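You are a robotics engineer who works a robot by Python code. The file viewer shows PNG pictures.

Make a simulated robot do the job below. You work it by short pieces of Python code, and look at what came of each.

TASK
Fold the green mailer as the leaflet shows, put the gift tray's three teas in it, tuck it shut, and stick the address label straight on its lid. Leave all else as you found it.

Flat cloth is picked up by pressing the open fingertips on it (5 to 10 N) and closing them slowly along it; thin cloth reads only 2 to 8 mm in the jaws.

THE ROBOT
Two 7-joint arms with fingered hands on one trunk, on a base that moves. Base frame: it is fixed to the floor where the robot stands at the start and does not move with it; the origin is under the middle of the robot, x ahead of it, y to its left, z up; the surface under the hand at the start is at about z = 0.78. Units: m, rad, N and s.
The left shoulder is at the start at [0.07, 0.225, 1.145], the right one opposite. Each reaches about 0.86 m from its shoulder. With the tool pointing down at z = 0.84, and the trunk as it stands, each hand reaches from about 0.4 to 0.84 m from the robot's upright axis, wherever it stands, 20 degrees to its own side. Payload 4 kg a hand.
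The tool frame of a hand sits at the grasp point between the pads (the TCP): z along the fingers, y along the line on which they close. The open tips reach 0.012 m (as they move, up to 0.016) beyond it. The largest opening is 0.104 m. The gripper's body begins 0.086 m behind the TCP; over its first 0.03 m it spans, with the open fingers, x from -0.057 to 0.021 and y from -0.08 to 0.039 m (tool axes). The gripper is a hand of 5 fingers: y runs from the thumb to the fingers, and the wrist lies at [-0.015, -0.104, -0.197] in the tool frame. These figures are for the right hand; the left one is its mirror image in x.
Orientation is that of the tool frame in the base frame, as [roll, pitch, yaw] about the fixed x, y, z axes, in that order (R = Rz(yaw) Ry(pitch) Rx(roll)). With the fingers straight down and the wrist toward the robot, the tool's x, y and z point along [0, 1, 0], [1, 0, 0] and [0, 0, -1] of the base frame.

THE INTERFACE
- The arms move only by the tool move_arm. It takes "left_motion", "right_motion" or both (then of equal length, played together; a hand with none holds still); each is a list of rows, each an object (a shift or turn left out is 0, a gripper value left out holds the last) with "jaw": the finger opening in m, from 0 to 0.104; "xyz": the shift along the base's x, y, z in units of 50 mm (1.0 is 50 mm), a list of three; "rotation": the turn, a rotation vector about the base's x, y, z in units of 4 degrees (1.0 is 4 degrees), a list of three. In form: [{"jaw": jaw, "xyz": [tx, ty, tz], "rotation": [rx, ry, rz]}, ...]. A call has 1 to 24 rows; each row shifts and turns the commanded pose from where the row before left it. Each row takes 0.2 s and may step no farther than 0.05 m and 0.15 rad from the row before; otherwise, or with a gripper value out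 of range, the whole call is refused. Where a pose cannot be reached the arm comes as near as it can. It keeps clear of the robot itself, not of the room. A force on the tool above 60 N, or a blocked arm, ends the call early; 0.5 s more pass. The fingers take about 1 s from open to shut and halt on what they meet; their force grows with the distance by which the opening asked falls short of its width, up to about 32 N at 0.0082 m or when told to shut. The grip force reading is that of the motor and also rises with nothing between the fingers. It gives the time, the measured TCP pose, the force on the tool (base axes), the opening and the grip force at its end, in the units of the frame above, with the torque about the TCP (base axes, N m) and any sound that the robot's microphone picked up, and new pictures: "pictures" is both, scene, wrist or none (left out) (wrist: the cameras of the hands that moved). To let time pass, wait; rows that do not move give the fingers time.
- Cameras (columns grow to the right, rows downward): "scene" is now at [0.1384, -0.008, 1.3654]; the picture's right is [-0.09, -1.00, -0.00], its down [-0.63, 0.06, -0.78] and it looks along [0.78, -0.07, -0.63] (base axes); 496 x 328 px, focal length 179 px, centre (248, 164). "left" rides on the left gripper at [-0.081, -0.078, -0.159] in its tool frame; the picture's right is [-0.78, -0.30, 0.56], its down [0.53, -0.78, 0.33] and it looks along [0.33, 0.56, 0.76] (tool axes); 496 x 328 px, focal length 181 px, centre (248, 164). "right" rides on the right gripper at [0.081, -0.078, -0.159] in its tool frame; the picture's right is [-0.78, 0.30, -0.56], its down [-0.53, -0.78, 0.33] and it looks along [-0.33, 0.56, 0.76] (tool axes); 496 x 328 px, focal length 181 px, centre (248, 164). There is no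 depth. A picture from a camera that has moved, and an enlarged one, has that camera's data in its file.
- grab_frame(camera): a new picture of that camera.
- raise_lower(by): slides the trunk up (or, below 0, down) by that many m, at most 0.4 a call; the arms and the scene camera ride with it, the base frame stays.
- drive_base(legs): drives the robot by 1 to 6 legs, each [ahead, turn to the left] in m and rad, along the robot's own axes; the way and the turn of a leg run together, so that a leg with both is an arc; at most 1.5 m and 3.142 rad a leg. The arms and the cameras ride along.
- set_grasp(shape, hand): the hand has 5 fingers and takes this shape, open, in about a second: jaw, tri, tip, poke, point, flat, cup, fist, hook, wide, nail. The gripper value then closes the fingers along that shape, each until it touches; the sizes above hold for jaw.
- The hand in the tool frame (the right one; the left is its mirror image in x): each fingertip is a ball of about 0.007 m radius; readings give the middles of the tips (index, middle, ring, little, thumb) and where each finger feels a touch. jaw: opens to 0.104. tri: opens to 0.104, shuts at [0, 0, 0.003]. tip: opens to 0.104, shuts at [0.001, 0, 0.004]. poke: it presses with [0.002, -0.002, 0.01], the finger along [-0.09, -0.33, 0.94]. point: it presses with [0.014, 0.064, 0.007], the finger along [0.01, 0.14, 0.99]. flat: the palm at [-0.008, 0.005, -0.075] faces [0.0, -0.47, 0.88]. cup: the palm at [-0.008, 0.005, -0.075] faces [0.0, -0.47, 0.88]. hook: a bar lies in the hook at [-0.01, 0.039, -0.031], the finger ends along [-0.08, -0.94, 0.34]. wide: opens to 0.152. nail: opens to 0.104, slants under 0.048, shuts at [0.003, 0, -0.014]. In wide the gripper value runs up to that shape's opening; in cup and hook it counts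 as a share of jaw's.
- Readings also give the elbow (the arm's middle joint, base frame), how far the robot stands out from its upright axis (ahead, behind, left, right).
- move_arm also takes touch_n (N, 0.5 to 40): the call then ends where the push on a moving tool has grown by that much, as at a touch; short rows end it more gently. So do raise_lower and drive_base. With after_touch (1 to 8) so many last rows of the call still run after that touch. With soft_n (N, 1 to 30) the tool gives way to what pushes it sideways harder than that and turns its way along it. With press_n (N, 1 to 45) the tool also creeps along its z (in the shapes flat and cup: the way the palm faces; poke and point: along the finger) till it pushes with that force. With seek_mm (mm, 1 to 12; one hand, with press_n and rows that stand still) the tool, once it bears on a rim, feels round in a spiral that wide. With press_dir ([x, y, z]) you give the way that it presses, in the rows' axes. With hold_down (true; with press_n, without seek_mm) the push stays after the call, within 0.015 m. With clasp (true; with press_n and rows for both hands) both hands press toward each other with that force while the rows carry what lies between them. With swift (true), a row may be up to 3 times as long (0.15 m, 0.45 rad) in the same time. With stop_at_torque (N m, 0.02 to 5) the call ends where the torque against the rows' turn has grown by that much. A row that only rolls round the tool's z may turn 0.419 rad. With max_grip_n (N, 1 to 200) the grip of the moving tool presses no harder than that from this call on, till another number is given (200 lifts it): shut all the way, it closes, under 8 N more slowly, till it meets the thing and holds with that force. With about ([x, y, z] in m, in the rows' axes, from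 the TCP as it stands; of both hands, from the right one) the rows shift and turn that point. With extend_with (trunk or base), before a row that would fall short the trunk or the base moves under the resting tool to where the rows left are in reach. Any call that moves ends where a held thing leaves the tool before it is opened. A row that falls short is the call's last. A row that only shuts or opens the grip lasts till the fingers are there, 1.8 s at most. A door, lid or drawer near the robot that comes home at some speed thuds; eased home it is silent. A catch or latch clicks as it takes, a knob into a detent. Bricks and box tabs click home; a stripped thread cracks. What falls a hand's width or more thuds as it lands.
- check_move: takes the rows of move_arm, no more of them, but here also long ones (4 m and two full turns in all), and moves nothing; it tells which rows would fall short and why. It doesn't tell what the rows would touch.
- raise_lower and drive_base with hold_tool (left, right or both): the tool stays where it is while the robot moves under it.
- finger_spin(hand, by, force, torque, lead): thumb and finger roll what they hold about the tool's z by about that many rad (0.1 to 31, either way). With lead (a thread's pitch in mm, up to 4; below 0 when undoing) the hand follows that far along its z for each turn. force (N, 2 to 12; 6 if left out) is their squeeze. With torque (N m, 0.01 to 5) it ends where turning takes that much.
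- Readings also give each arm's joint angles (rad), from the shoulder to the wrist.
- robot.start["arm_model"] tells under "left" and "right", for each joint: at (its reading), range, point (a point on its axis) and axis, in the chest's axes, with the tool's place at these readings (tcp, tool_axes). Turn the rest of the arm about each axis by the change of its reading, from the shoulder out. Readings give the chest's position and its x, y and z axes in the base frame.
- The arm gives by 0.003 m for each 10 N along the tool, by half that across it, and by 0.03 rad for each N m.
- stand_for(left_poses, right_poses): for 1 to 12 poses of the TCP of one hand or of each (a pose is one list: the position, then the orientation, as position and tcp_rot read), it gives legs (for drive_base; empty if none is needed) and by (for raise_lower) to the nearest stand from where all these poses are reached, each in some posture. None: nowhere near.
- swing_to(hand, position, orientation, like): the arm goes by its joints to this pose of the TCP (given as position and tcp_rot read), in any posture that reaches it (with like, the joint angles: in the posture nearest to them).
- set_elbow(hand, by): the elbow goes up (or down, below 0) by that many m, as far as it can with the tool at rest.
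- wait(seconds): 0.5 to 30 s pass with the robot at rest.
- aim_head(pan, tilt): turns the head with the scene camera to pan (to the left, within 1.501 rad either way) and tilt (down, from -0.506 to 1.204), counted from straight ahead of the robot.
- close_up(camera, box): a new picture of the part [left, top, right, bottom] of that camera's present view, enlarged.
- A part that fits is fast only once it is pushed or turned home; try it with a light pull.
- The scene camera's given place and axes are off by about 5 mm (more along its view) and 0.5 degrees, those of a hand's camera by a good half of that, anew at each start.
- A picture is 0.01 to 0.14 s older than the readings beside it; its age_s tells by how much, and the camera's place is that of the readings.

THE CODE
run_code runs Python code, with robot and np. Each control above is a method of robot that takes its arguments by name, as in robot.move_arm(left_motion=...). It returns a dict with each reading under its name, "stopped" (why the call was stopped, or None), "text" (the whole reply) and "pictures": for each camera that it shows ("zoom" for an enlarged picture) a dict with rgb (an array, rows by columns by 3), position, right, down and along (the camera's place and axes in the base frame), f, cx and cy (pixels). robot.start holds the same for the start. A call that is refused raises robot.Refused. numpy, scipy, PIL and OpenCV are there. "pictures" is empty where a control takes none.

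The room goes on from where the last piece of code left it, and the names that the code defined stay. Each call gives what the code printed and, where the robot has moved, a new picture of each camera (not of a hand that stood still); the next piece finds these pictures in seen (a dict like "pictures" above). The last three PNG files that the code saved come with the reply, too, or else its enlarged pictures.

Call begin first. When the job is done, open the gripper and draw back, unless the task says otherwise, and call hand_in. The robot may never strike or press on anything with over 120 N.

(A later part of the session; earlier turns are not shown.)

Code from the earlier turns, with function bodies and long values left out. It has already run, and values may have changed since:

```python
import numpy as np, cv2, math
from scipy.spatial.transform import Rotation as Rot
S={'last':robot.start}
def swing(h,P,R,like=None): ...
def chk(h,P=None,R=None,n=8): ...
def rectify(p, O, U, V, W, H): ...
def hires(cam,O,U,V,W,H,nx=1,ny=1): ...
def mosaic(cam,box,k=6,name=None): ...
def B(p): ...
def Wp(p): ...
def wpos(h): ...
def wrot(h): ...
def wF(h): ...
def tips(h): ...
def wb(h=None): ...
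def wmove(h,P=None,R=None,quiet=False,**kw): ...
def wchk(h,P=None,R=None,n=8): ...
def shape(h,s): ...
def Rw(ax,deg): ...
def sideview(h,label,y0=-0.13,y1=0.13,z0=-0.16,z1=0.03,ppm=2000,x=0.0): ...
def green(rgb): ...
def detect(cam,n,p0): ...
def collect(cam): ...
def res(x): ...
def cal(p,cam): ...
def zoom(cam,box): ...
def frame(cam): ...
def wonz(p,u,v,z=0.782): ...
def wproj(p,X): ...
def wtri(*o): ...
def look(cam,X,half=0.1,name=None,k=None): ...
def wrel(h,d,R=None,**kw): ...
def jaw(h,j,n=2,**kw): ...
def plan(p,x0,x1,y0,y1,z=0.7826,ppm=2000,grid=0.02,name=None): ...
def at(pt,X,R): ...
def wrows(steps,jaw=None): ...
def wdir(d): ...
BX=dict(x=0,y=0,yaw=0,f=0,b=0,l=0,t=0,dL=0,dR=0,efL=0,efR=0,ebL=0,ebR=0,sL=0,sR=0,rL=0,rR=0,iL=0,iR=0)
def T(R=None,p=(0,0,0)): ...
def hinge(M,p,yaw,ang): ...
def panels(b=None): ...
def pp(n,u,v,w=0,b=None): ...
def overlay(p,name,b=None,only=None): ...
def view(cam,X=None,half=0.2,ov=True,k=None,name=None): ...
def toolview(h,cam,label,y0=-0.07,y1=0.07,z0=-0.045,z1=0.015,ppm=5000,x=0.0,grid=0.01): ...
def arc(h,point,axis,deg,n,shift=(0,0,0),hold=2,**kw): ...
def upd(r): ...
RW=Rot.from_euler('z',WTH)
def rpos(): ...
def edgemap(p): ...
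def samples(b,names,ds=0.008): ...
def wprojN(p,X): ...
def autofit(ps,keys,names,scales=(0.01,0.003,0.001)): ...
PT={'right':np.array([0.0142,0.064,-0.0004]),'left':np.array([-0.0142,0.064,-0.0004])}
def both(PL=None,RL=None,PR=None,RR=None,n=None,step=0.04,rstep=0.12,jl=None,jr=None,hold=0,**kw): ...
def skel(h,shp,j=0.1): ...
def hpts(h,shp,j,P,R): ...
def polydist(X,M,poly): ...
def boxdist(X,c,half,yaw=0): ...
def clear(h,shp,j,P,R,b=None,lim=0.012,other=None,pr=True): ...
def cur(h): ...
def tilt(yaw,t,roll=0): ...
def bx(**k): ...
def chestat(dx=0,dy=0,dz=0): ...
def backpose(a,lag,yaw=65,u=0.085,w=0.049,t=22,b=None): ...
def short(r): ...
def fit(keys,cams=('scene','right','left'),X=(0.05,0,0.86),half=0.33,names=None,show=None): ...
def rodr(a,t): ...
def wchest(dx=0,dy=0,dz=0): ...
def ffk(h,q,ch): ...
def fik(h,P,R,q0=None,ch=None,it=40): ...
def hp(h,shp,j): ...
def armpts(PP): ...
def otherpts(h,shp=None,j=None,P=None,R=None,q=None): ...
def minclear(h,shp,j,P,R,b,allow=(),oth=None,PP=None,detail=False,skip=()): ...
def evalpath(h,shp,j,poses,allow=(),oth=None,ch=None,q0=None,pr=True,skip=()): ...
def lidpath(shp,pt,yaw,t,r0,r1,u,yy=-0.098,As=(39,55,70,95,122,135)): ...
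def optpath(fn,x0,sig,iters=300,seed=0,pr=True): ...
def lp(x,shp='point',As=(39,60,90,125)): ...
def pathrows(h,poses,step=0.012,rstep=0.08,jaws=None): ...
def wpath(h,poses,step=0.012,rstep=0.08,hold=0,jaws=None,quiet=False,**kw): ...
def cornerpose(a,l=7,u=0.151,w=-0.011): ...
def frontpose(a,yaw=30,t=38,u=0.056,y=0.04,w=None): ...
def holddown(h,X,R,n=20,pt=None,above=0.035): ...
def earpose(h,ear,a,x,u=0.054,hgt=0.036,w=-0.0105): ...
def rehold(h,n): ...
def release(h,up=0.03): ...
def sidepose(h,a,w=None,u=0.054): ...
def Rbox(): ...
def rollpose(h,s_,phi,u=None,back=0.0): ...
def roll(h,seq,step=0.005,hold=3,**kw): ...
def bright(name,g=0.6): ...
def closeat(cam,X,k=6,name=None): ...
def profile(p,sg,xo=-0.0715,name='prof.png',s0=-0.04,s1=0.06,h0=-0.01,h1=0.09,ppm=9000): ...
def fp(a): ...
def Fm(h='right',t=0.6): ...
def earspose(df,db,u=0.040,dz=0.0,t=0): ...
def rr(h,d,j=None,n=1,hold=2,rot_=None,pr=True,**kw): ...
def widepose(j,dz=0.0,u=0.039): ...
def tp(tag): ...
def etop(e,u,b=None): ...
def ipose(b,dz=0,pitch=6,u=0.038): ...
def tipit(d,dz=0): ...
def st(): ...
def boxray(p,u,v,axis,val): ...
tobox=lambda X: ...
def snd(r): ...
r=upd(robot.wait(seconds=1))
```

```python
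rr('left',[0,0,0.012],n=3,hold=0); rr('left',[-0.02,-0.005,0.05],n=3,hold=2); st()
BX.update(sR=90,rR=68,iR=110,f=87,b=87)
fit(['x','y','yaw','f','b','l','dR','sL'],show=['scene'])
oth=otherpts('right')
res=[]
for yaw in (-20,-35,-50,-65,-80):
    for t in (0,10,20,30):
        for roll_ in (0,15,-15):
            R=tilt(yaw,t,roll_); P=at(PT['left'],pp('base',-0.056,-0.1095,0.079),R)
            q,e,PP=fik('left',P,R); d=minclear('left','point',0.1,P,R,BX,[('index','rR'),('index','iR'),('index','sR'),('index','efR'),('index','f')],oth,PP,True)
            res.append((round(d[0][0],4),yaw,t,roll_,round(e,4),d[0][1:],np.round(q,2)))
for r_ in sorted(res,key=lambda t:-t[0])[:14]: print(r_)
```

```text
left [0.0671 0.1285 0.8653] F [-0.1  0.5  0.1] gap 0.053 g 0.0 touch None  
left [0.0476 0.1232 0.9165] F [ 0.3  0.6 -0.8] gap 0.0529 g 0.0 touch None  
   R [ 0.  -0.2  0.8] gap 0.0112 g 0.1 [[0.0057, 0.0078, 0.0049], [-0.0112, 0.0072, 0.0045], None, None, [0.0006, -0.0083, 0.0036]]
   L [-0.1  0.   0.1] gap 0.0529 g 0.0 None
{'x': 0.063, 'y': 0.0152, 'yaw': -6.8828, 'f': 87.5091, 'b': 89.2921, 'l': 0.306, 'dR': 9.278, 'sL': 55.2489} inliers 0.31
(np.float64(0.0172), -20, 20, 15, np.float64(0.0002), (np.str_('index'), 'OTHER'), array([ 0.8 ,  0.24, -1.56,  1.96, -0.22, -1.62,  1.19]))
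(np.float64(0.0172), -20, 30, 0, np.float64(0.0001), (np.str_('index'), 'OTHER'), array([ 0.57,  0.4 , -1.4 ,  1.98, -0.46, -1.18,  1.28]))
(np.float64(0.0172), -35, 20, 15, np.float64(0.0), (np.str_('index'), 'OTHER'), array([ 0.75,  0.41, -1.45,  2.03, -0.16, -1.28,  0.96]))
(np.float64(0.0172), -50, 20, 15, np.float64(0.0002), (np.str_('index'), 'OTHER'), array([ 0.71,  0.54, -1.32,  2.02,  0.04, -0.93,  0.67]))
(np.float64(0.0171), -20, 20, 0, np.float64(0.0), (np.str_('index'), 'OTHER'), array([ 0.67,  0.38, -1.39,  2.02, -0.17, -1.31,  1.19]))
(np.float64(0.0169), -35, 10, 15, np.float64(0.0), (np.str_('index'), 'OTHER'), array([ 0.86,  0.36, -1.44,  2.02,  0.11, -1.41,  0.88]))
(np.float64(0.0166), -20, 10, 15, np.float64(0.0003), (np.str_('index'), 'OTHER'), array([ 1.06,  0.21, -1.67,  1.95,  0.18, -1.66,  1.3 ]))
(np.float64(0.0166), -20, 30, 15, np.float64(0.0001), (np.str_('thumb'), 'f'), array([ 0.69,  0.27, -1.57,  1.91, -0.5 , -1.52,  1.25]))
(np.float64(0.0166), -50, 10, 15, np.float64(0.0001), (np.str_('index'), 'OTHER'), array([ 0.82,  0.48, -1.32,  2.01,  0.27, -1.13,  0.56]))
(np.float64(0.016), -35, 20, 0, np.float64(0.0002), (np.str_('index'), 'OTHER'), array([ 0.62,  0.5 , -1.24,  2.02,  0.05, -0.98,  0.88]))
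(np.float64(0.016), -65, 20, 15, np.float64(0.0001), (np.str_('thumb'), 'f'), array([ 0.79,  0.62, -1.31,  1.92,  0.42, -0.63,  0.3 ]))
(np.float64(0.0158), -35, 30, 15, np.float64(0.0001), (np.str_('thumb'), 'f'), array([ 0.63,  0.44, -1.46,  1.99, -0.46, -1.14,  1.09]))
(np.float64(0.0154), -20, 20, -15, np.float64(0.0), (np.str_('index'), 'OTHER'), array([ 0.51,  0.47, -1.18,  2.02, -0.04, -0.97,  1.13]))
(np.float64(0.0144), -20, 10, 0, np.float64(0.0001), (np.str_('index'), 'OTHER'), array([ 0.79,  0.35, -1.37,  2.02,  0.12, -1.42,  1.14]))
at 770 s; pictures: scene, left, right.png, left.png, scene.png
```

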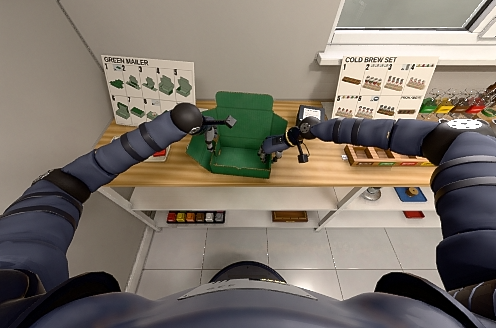

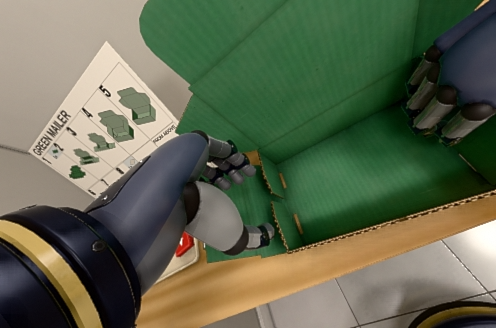

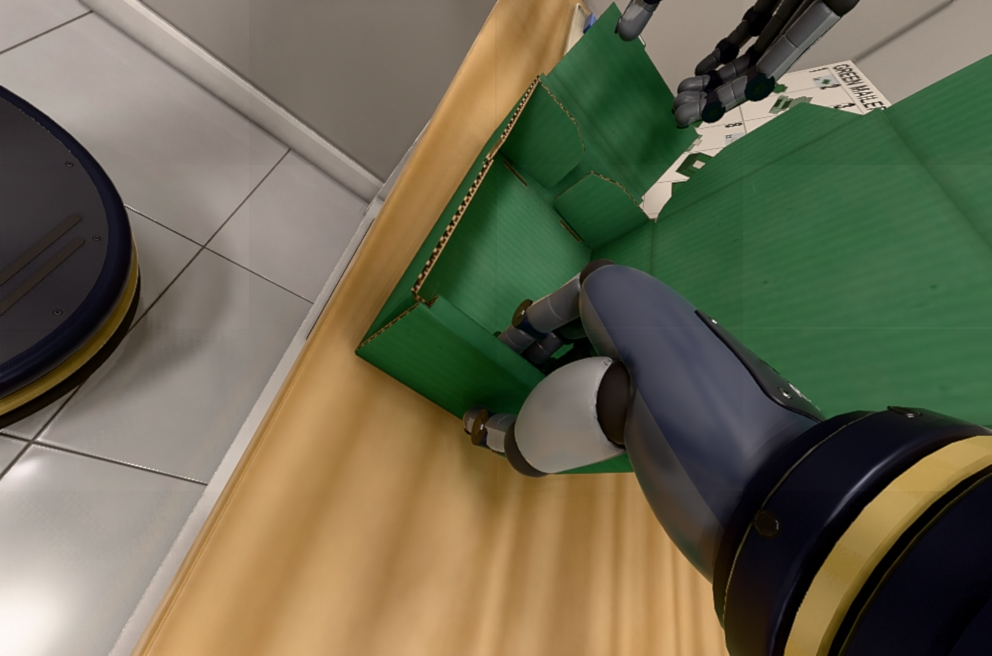

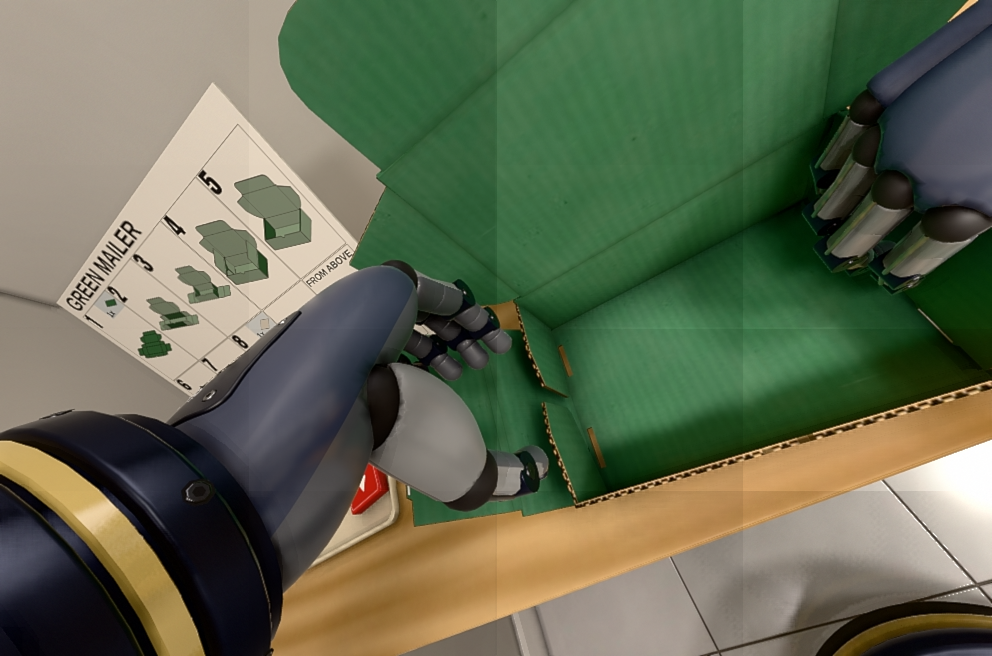

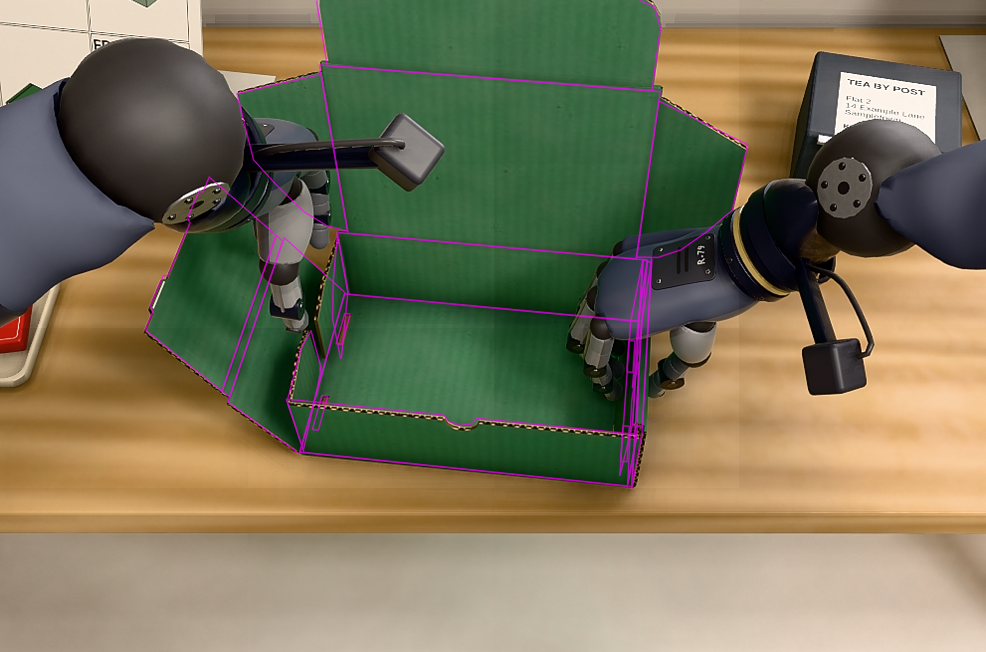

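```python
def interp(A,Bp,n=6):
    from scipy.spatial.transform import Slerp
    sl=Slerp([0,1],Rot.concatenate([A[1],Bp[1]])); return [(A[0]+(Bp[0]-A[0])*t,sl(t),BX) for t in np.linspace(0,1,n+1)[1:]]
def here(h): return (wpos(h),wrot(h),BX)
R=tilt(-35,20,12); P=at(PT['left'],pp('base',-0.056,-0.1095,0.079),R)
a=(wpos('left')+[-0.05,-0.03,0.02],wrot('left'),BX); b_=(P+[-0.02,0.02,0.04],R,BX); c=(P+[0,0,0.008],R,BX)
w=evalpath('left','point',0.1,interp(here('left'),a,2)+interp(a,b_)+interp(b_,c,2),oth=oth)
wpath('left',[a],step=0.02); shape('left','point')
wpath('left',[b_],step=0.025,hold=3); wpath('left',[c],step=0.01,hold=3); st()
X=pp('base',-0.056,-0.11,0.07)
closeat('right',X,k=6); closeat('left',X,k=6); closeat('scene',X,k=8)
```

```text
[0.023 0.108 0.926] q [ 0.99  0.63 -1.11  1.99  0.59 -1.56  1.12] e 0.0001 ['index-l 53', 'index-dL 57', 'index-t 66', 'index-ebL 80']
[-0.002  0.093  0.936] q [ 1.05  0.63 -1.18  2.07  0.61 -1.61  1.21] e 0.0002 ['index-l 76', 'index-dL 85', 'index-t 85', 'index-efL 99']
[-0.013  0.074  0.927] q [ 1.03  0.62 -1.24  2.12  0.51 -1.57  1.2 ] e 0.0001 ['index-l 86', 'index-f 93', 'index-OTHER 94', 'index-t 97']
[-0.024  0.055  0.918] q [ 1.01  0.6  -1.3   2.16  0.41 -1.53  1.19] e 0.0001 ['index-OTHER 68', 'index-f 82', 'index-l 98', 'index-t 110']
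[-0.035  0.036  0.909] q [ 0.98  0.58 -1.36  2.19  0.29 -1.49  1.16] e 0.0001 ['index-OTHER 44', 'index-f 72', 'index-iR 107', 'index-rR 108']
[-0.046  0.017  0.9  ] q [ 0.95  0.56 -1.42  2.2   0.18 -1.44  1.13] e 0.0001 ['index-OTHER 26', 'index-f 61', 'index-iR 83', 'index-rR 84']
[-0.057 -0.001  0.891] q [ 0.93  0.53 -1.48  2.21  0.07 -1.39  1.1 ] e 0.0001 ['index-OTHER 19', 'index-f 51', 'index-iR 61', 'index-rR 61']
[-0.068 -0.02   0.882] q [ 0.9   0.51 -1.53  2.2  -0.04 -1.34  1.07] e 0.0000 ['index-OTHER 28', 'index-f 43', 'index-rR 43', 'index-iR 44']
[-0.058 -0.03   0.866] q [ 0.88  0.48 -1.54  2.13 -0.06 -1.3   1.08] e 0.0000 ['index-OTHER 20', 'index-rR 25', 'index-iR 25', 'index-f 29']
[-0.048 -0.04   0.85 ] q [ 0.87  0.45 -1.54  2.05 -0.08 -1.25  1.08] e 0.0000 ['index-rR 8', 'index-iR 8', 'index-sR 12', 'index-efR 14']
left P [0.0004 0.0932 0.9362] F [-0.3 -0.6  0. ] touch None q [ 0.98  0.6  -1.09  2.07  0.57 -1.65  1.15]
left P [-0.0707 -0.0191  0.8802] F [-0.3  0.1  0.2] touch None q [ 0.84  0.51 -1.48  2.2  -0.06 -1.34  1.02]
left P [-0.0453 -0.0383  0.8499] F [ 0.1  0.1 -0.6] touch None q [ 0.82  0.45 -1.49  2.05 -0.09 -1.24  1.03]
   R [0.  0.1 0.2] gap 0.0115 g 0.1 [[0.0063, 0.0072, 0.0049], None, None, None, [0.0007, -0.0083, 0.004]]
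   L [ 0.1  0.2 -0.1] gap 0.0961 g 0.0 None
at 778 s; pictures: scene, left, right.png, left.png, scene.png
```

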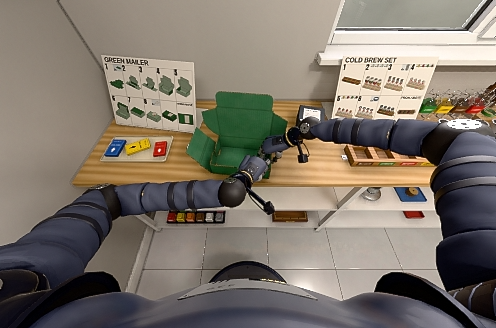

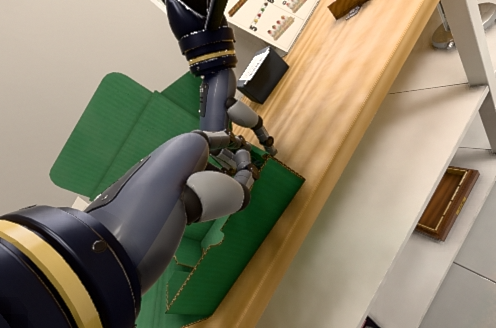

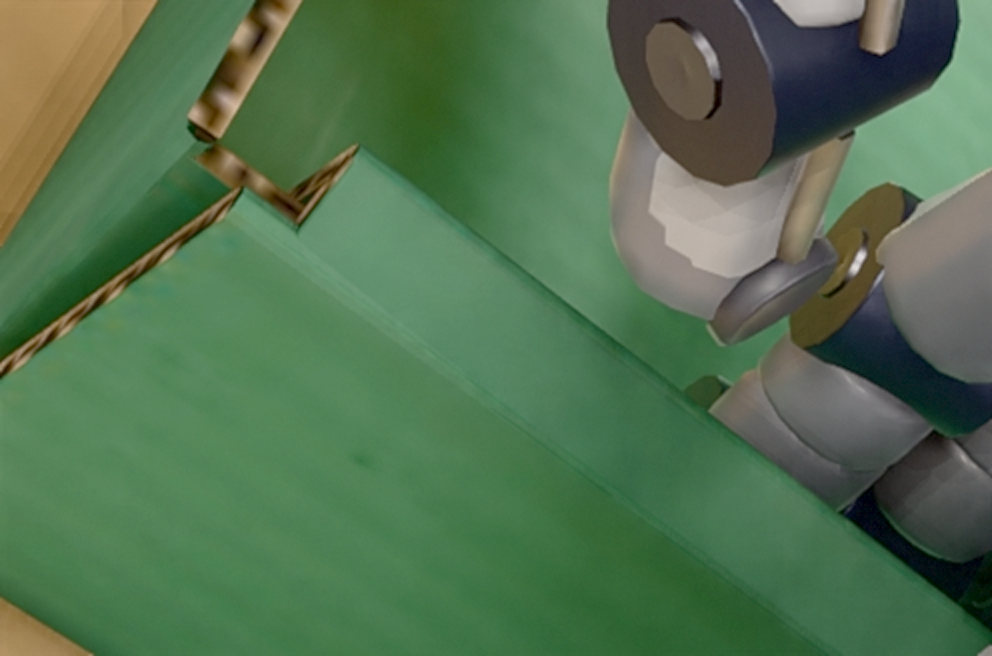

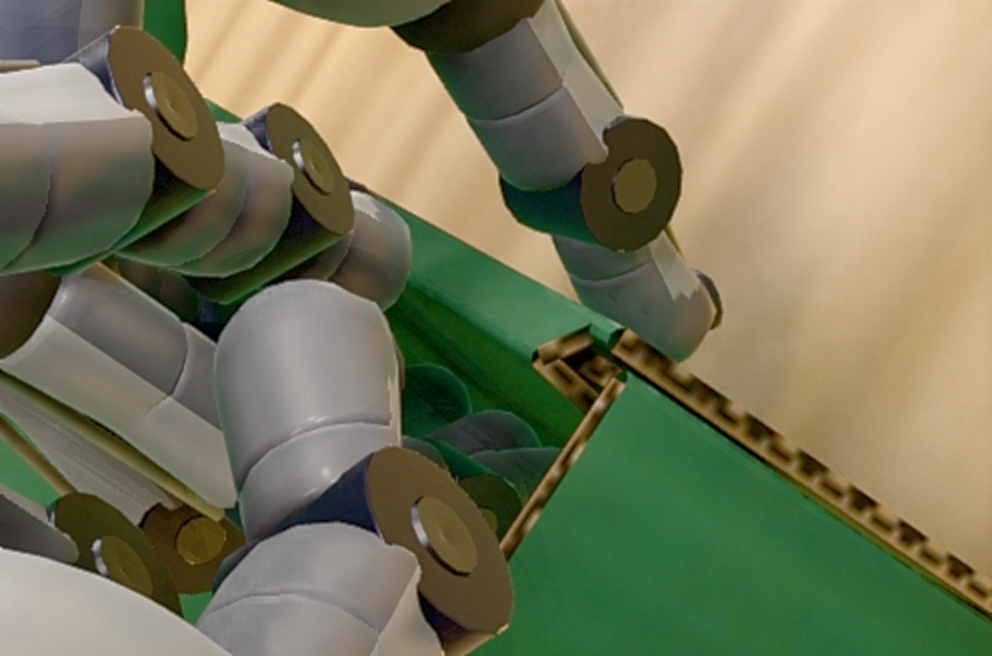

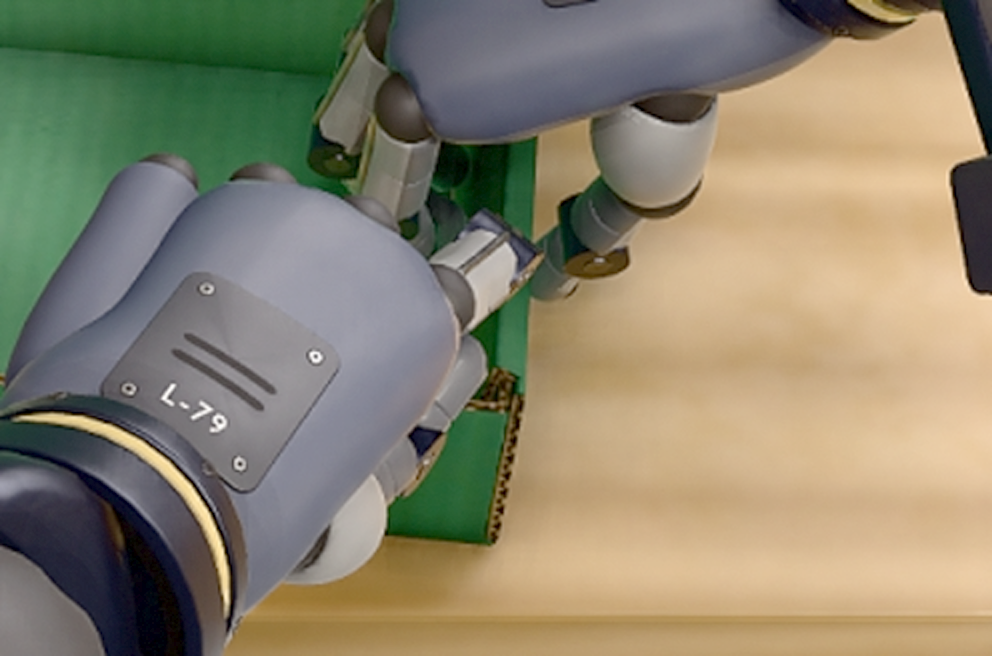

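```python
zr=closeat('right',X,k=6,name='a.png'); zl=closeat('left',X,k=6,name='b.png')
ap,e=wtri((zr,358,146),(zl,535,355)); print('apex',np.round(tobox(ap),4),e)
oc,e=wtri((zr,241,189),(zl,625,331)); print('outer corner',np.round(tobox(oc),4),e)
ft,e=wtri((zr,700,240),(zl,352,250)); print('tip',np.round(tobox(ft),4),e, np.round(tobox(tips('left')[0]),4))
print(np.round(wproj(zl,tips('left')[0])),np.round(wproj(zr,tips('left')[0])))
for nm,zz,u,v in (('r',zr,700,410),('r',zr,850,520),('l',zl,420,302)): print(nm,np.round(boxray(zz,u,v,2,tobox(ap)[2]),4))
```

```text
apex [-0.0719 -0.1089  0.0738] [0.0008 0.0008]
outer corner [-0.0764 -0.1151  0.0701] [0.0014 0.0014]
tip [-0.0536 -0.1082  0.0876] [0.0001 0.0001] [-0.0544 -0.106   0.087 ]
[346. 273.] [695. 210.]
r [-0.0414 -0.1078  0.0738]
r [-0.0266 -0.1073  0.0738]
l [-0.0448 -0.1077  0.0738]
at 778 s; pictures: a.png, b.png
```

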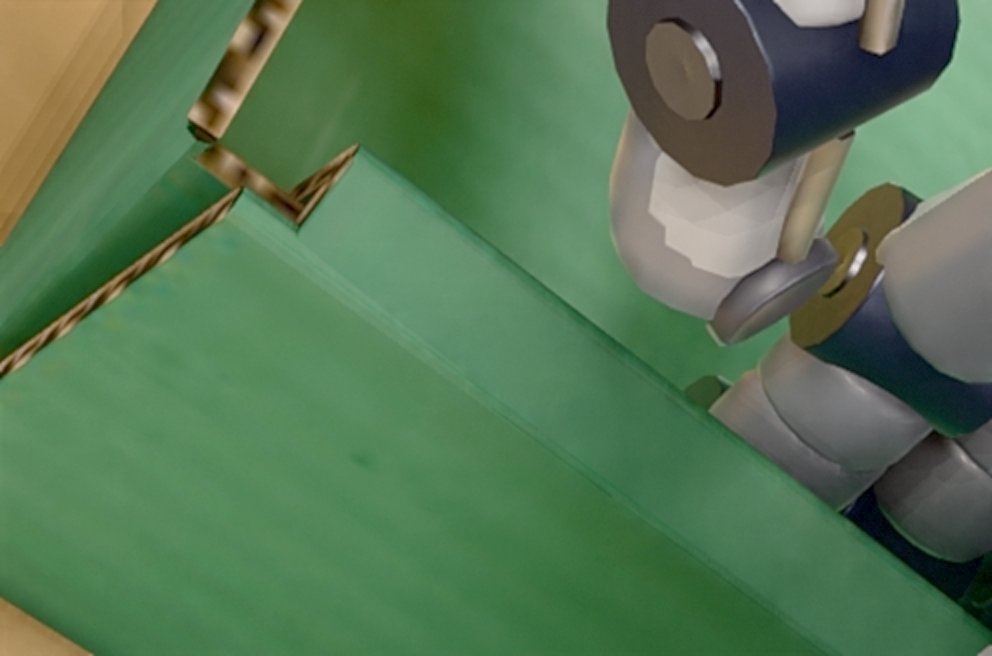

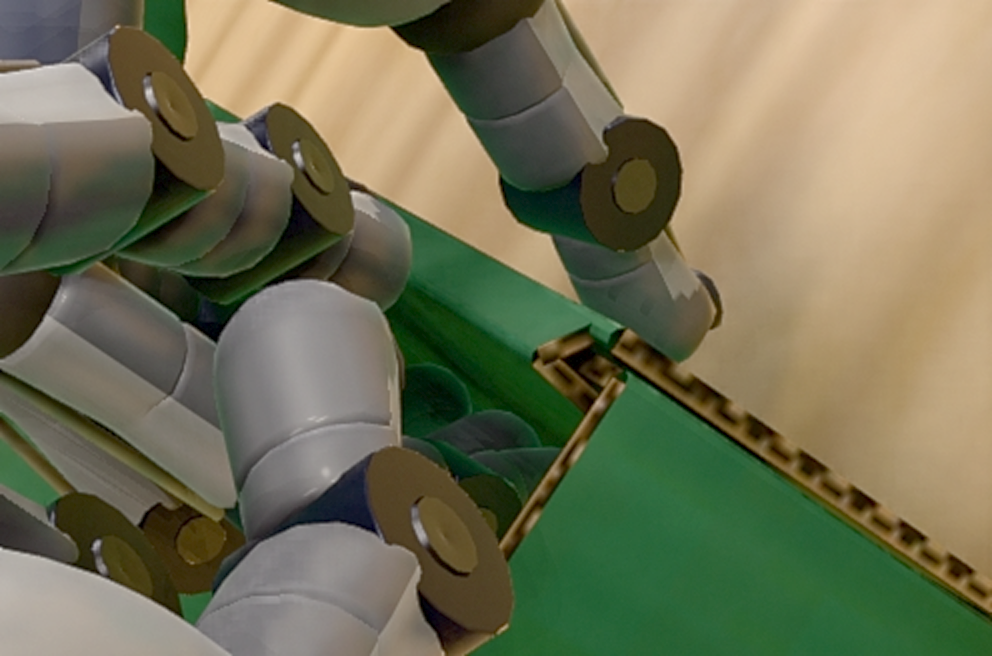

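```python
ey=Rbox().apply([0,1,0]); ex=Rbox().apply([1,0,0])
r=rr('left',-0.0025*ey+[0,0,-0.004],n=2,hold=2)
for k in range(8):
    r=rr('left',[0,0,-0.0017],n=2,hold=3,pr=False); snd(r); print(np.round(wpos('left'),4),np.round(RW.inv().apply(S['left_mean force']),1),S.get('left_touch'),'R',np.round(RW.inv().apply(S['right_mean force']),1),S['right_finger_gap'])
    if 'click' in r['text'] or wF('left')[2]>18: break
closeat('right',X,k=6); closeat('left',X,k=6)
```

```text
left [-0.0456 -0.0416  0.8468] F [ 0.2 -0.8 -0.4] gap 0.0961 g 0.1 touch None  
[-0.0459 -0.0407  0.8457] [-0.2  0.1 -0.1] None R [-0.2 -0.2 -0.1] 0.0122
[-0.0447 -0.043   0.8429] [-0.1  0.2  0.1] None R [-0.4 -0.3  0.1] 0.0132
[-0.045  -0.044   0.8419] [-0.2  0.3  1.2] [[-0.0151, 0.0607, 0.0049], None, None, None, None] R [ 0.2 -0.1 -0.1] 0.0128
[-0.0449 -0.0432  0.8403] [-0.1  0.2  1.7] [[-0.014, 0.0615, 0.0049], None, None, None, None] R [ 0.4 -0.4  0.1] 0.0135
[-0.0454 -0.0443  0.8402] [0.  0.2 3. ] [[-0.0138, 0.061, 0.0057], None, None, None, None] R [ 0.4  0.3 -0. ] 0.0124
[-0.0454 -0.0452  0.838 ] [-0.   0.1  4. ] [[-0.0131, 0.061, 0.0029], None, None, None, None] R [ 0.4 -0.5  0. ] 0.0134
[-0.0466 -0.0465  0.8383] [ 0.2 -1.3  5.5] [[-0.0119, 0.0615, 0.0027], None, None, None, None] R [0.2 0.  0. ] 0.0124
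[-0.0461 -0.0464  0.8384] [-0.1 -1.6  6.7] [[-0.0133, 0.0608, 0.0033], None, None, None, None] R [ 0.4 -0.1 -0.1] 0.0148
at 789 s; pictures: scene, right, left, right.png, left.png
```

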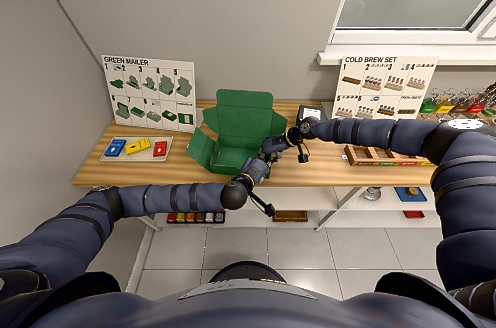

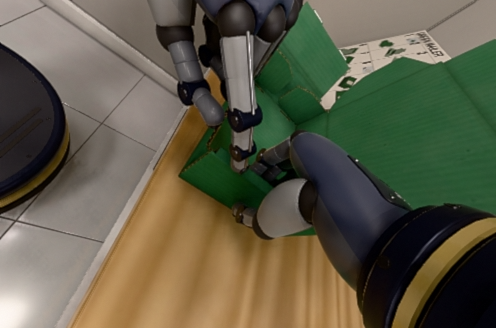

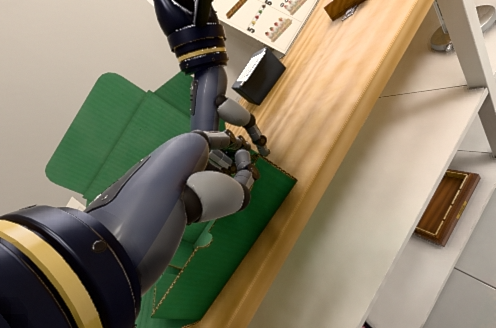

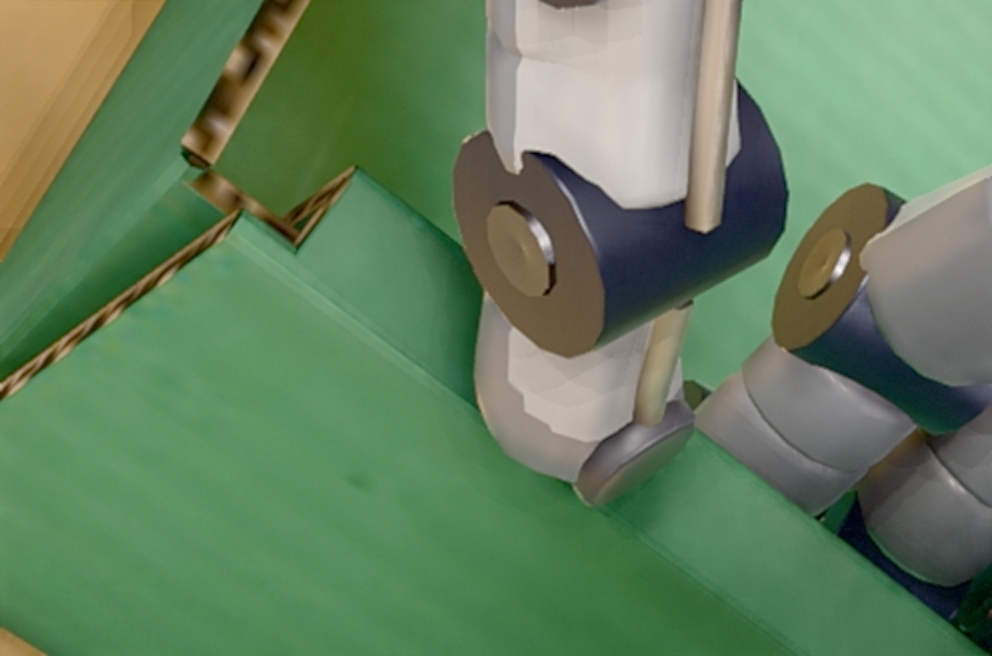

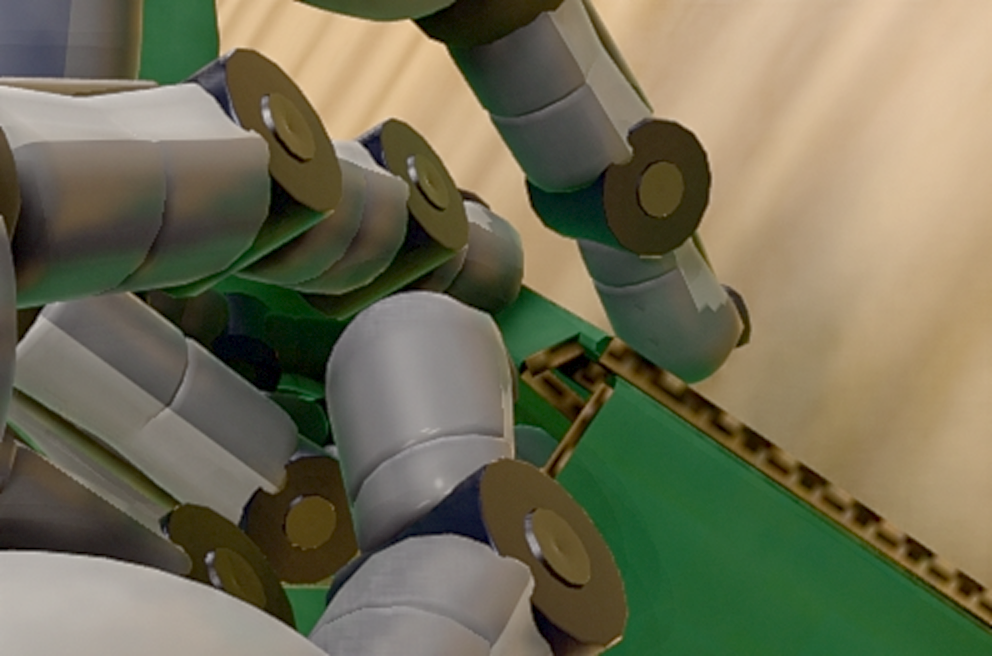

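```python
print('touch',np.round(tobox(wpos('left')+wrot('left').apply(S['left_touch'][0])),4),'tip',np.round(tobox(tips('left')[0]),4))
zr=closeat('right',X,k=6,name='a.png'); zl=closeat('left',X,k=6,name='b.png')
ap,e=wtri((zr,355,167),(zl,521,370)); print('apex',np.round(tobox(ap),4),e)
oc,e=wtri((zr,241,210),(zl,612,338)); print('outer corner',np.round(tobox(oc),4),e)
ft,e=wtri((zr,575,390),(zl,462,255)); print('tip',np.round(tobox(ft),4),e)
st(); print(np.round([tobox(t) for t in tips('right')],4))
closeat('scene',X,k=8)
```

```text
touch [-0.0551 -0.1132  0.0726] tip [-0.0551 -0.1148  0.0767]
apex [-0.0706 -0.1083  0.0718] [0.0001 0.0001]
outer corner [-0.0752 -0.115   0.0686] [0.0008 0.0008]
tip [-0.0518 -0.1145  0.0757] [0.0001 0.0001]
   R [ 0.4 -0.1 -0.1] gap 0.0148 g 0.0 [[0.0072, 0.0074, 0.0032], None, None, None, [0.0001, -0.007, 0.0029]]
   L [-0.1 -1.6  6.7] gap 0.0001 g 0.0 [[-0.0133, 0.0608, 0.0033], None, None, None, None]
[[-0.0178 -0.0968  0.0275]
 [ 0.0001 -0.0962  0.0291]
 [ 0.0157 -0.096   0.0349]
 [ 0.0298 -0.0941  0.0487]
 [-0.0096 -0.1239  0.0285]]
at 789 s; pictures: a.png, b.png, scene.png
```

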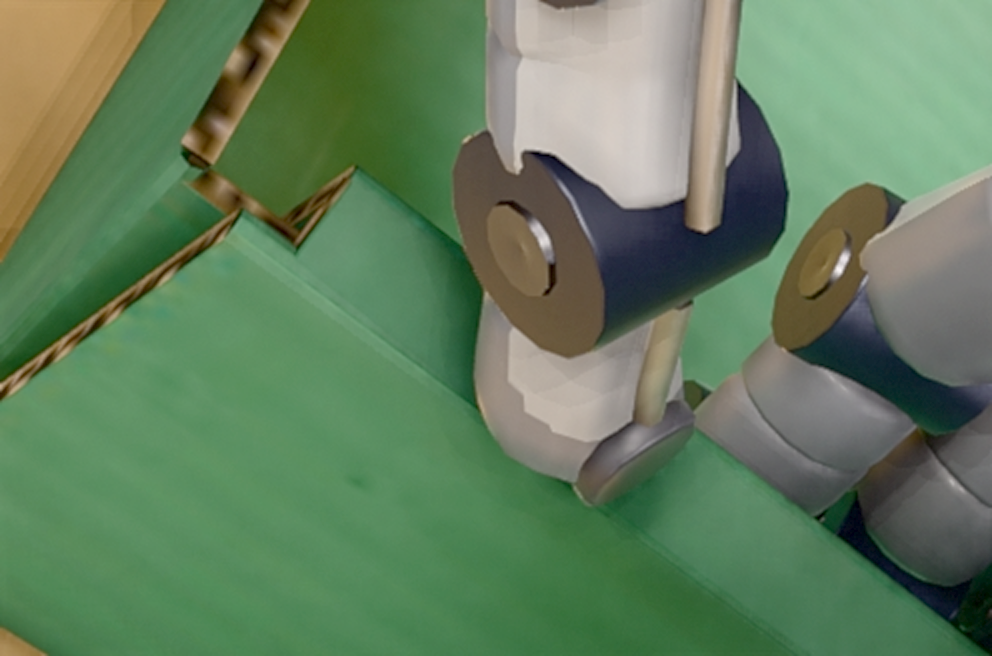

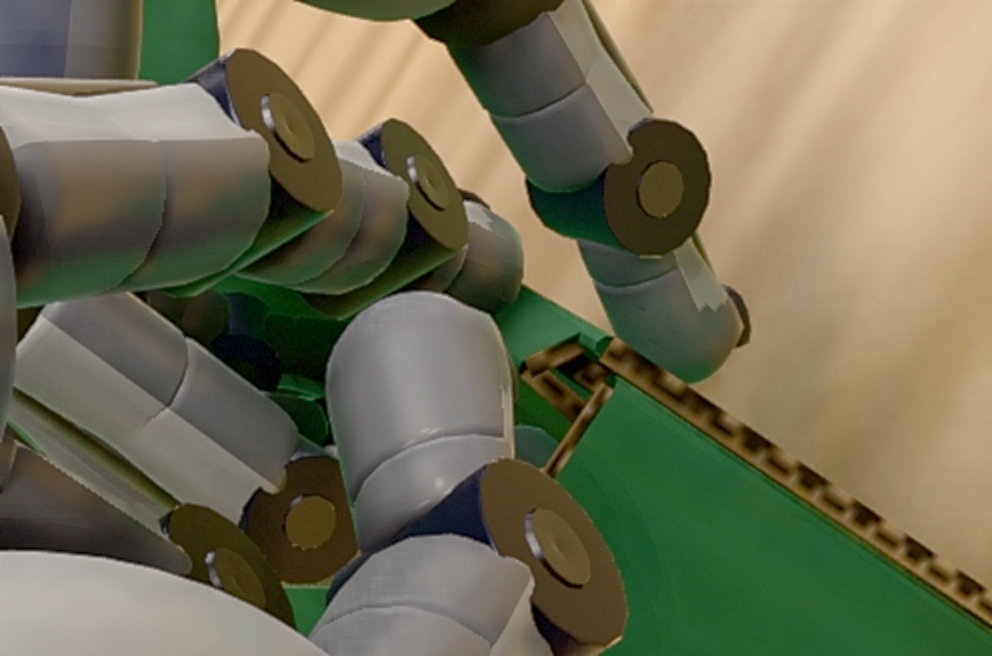

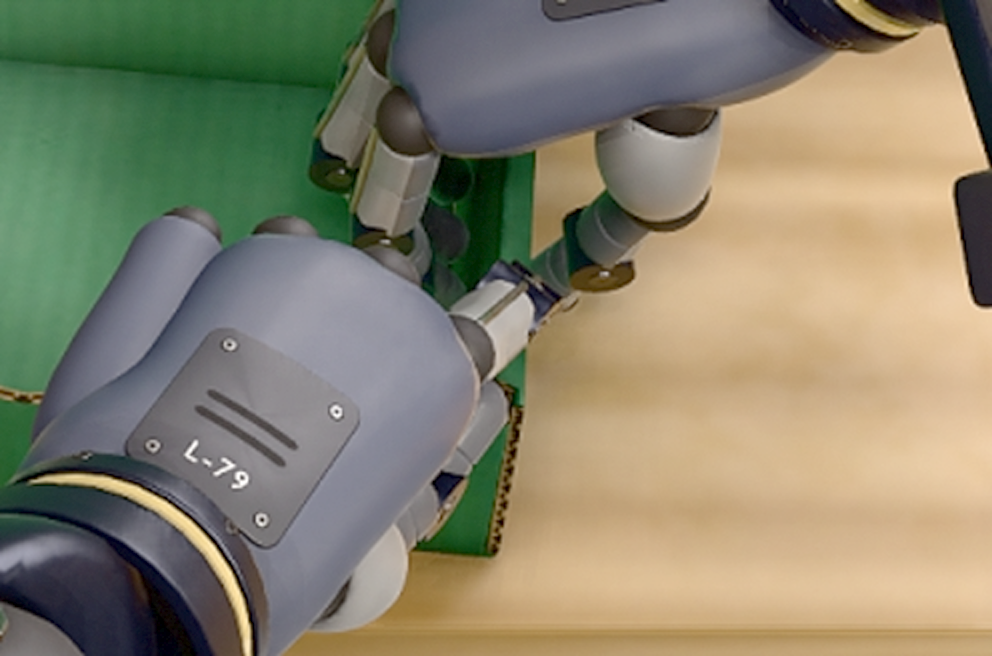

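```python
rr('left',[0,0,0.011],n=3,hold=2,pr=False)
print('tip',np.round(tobox(tips('left')[0]),4))
rr('left',0.0035*ey,n=1,hold=2,pr=False)
print('tip',np.round(tobox(tips('left')[0]),4))
for k in range(7):
    r=rr('left',0.0006*ey+[0,0,-0.002],n=2,hold=3,pr=False); snd(r); t=S.get('left_touch')
    print(np.round(tobox(tips('left')[0]),4),np.round(RW.inv().apply(S['left_mean force']),1),None if not t or t[0] is None else np.round(tobox(wpos('left')+wrot('left').apply(t[0])),4),S['right_finger_gap'])
    if 'click' in r['text'] or S['left_mean force'][2]>8: break
closeat('right',X,k=6); closeat('left',X,k=6)
```

```text
tip [-0.0572 -0.1082  0.0767]
tip [-0.0539 -0.1081  0.0815]
[-0.0537 -0.1068  0.0793] [-0.1 -0.1  0.1] None 0.0132
[-0.0542 -0.1079  0.0773] [0.3 0.3 0.7] [-0.0547 -0.1105  0.0706] 0.0132
[-0.0545 -0.105   0.0771] [ 0.2 -0.1  1. ] [-0.051  -0.1092  0.0725] 0.0119
[-0.0524 -0.1058  0.0773] [-0.7  1.3  3.7] [-0.0502 -0.1103  0.0734] 0.0128
[-0.0518 -0.1061  0.0772] [0.1 0.7 5. ] [-0.0497 -0.1116  0.0736] 0.0139
[-0.0542 -0.1051  0.0744] [-0.3  0.6  7.1] [-0.0493 -0.1097  0.0717] 0.0125
[-0.0544 -0.1053  0.0755] [-0.6  0.7 10.1] [-0.0496 -0.1102  0.0722] 0.0134
at 801 s; pictures: scene, left, right.png, left.png
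```

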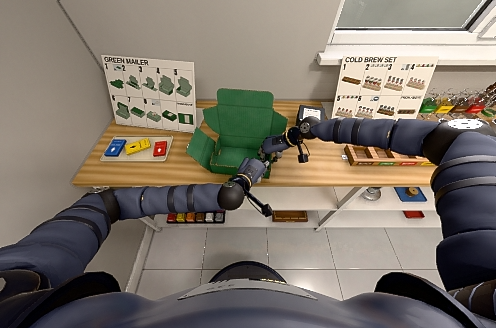

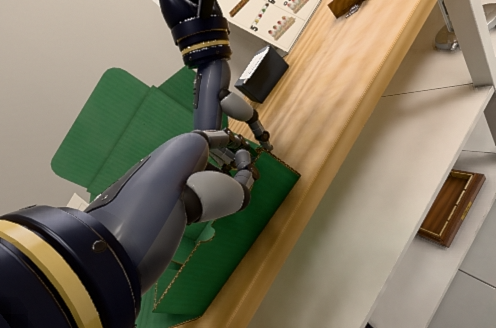

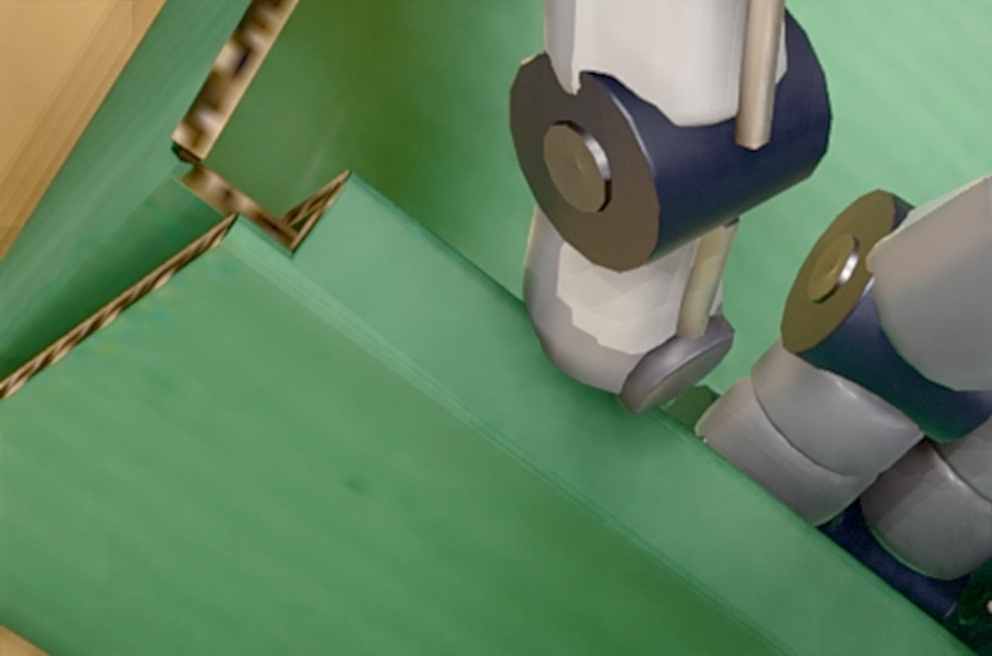

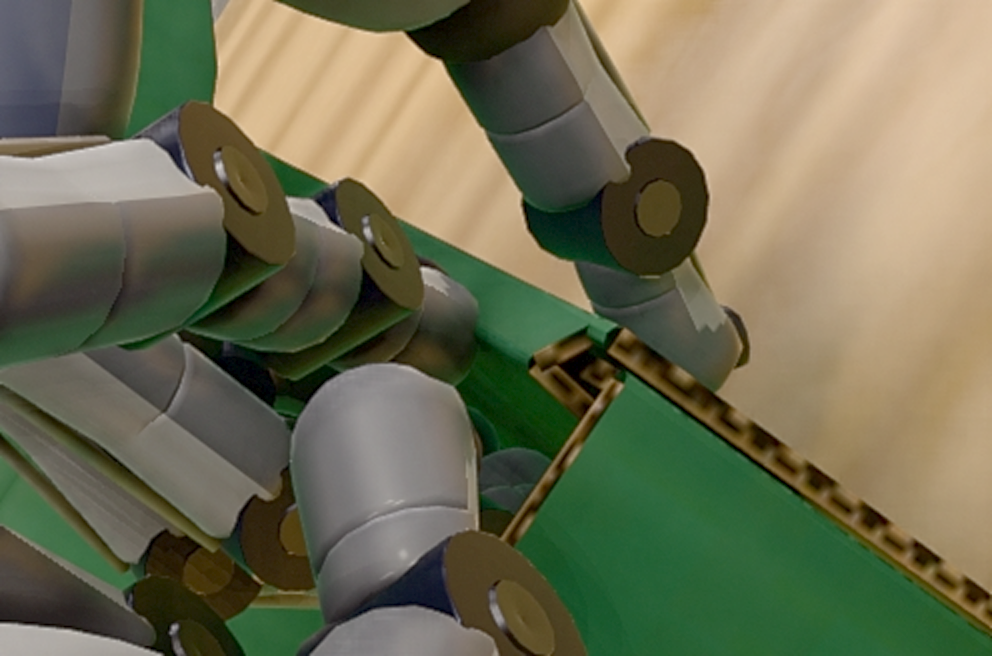

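```python
r=rr('right',[0,0,0],j=0.0,n=1,hold=6,pr=False,max_grip_n=4); snd(r); st()
r=upd(robot.wait(seconds=1)); snd(r); st()
closeat('right',X,k=6); closeat('left',X,k=6)
```

```text
R [ 0.4 -1.4  0. ] gap 0.0091 g 3.6 [None, [-0.0112, 0.0034, 0.0029], None, [-0.0413, 0.0032, -0.012], [-0.0006, -0.0072, 0.0021]]
   L [0.2 0.1 9.8] gap 0.096 g 0.2 [[-0.0171, 0.0676, 0.005], None, None, None, None]
   R [ 0.4 -2.5 -0.1] gap 0.009 g 3.7 [None, [-0.0112, 0.0021, 0.0026], None, [-0.0422, 0.003, -0.0118], [-0.0002, -0.0073, 0.0038]]
   L [ 0.4  0.6 10.2] gap 0.0 g 0.1 [[-0.0167, 0.0662, 0.0046], None, None, None, None]
at 803 s; pictures: scene, right, left, right.png, left.png
```

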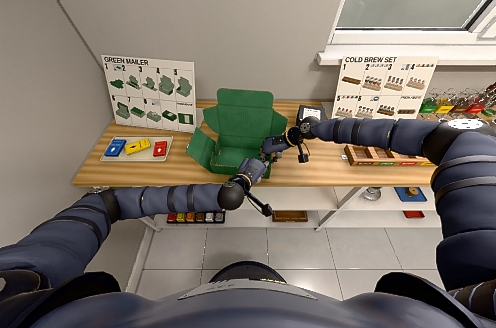

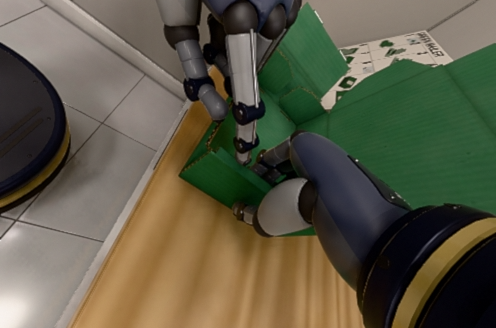

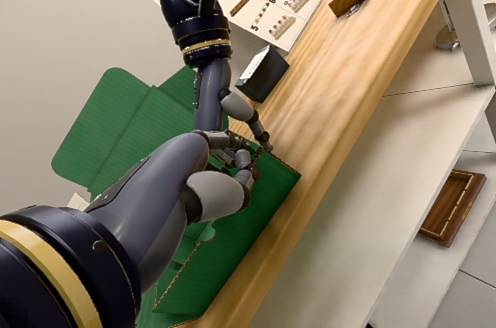

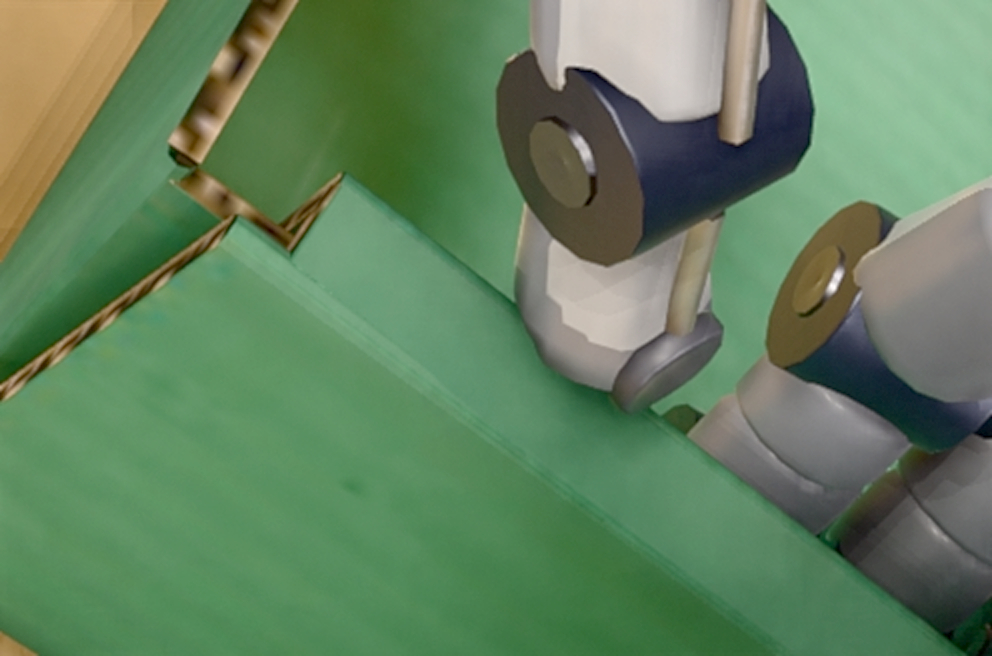

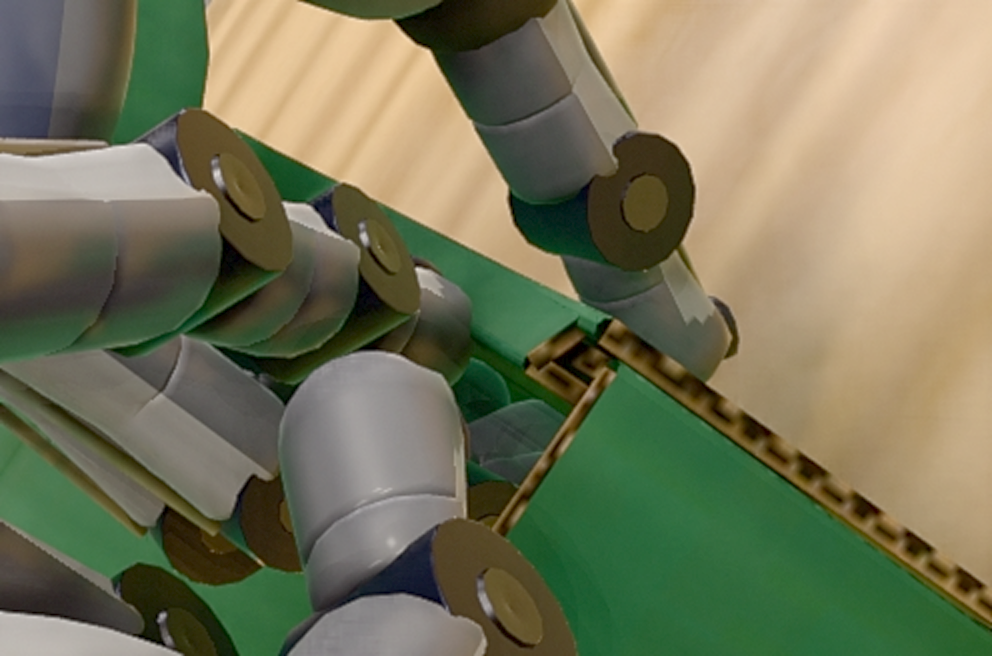

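```python
for k in range(8):
    r=rr('left',0.0002*ey+[0,0,-0.002],n=2,hold=3,pr=False); snd(r); t=S.get('left_touch')
    print(np.round(tobox(tips('left')[0]),4),np.round(RW.inv().apply(S['left_mean force']),1),None if not t or t[0] is None else np.round(tobox(wpos('left')+wrot('left').apply(t[0])),4),S['right_finger_gap'],np.round(S['right_mean force'],1))
    if 'click' in r['text'] or S['left_mean force'][2]>24: break
closeat('right',X,k=6); closeat('left',X,k=6)
```

```text
[-0.0542 -0.1047  0.0749] [ 0.2  1.2 11.5] [-0.0485 -0.1086  0.0714] 0.009 [-0.8 -2.3  0. ]
[-0.0528 -0.1049  0.0739] [ 0.8  1.3 12.5] [-0.0479 -0.1112  0.0706] 0.0088 [-0.9 -2.7 -0.2]
[-0.0533 -0.1044  0.0744] [ 0.1  0.8 14. ] [-0.0493 -0.1115  0.0702] 0.0089 [-0.4 -2.8  0.1]
   >> ['heard: click, click']
[-0.0519 -0.1055  0.0742] [-0.2  1.3 15.5] [-0.049  -0.1113  0.0713] 0.0088 [-0.4 -2.9  0. ]
at 808 s; pictures: scene, left, right.png, left.png
```

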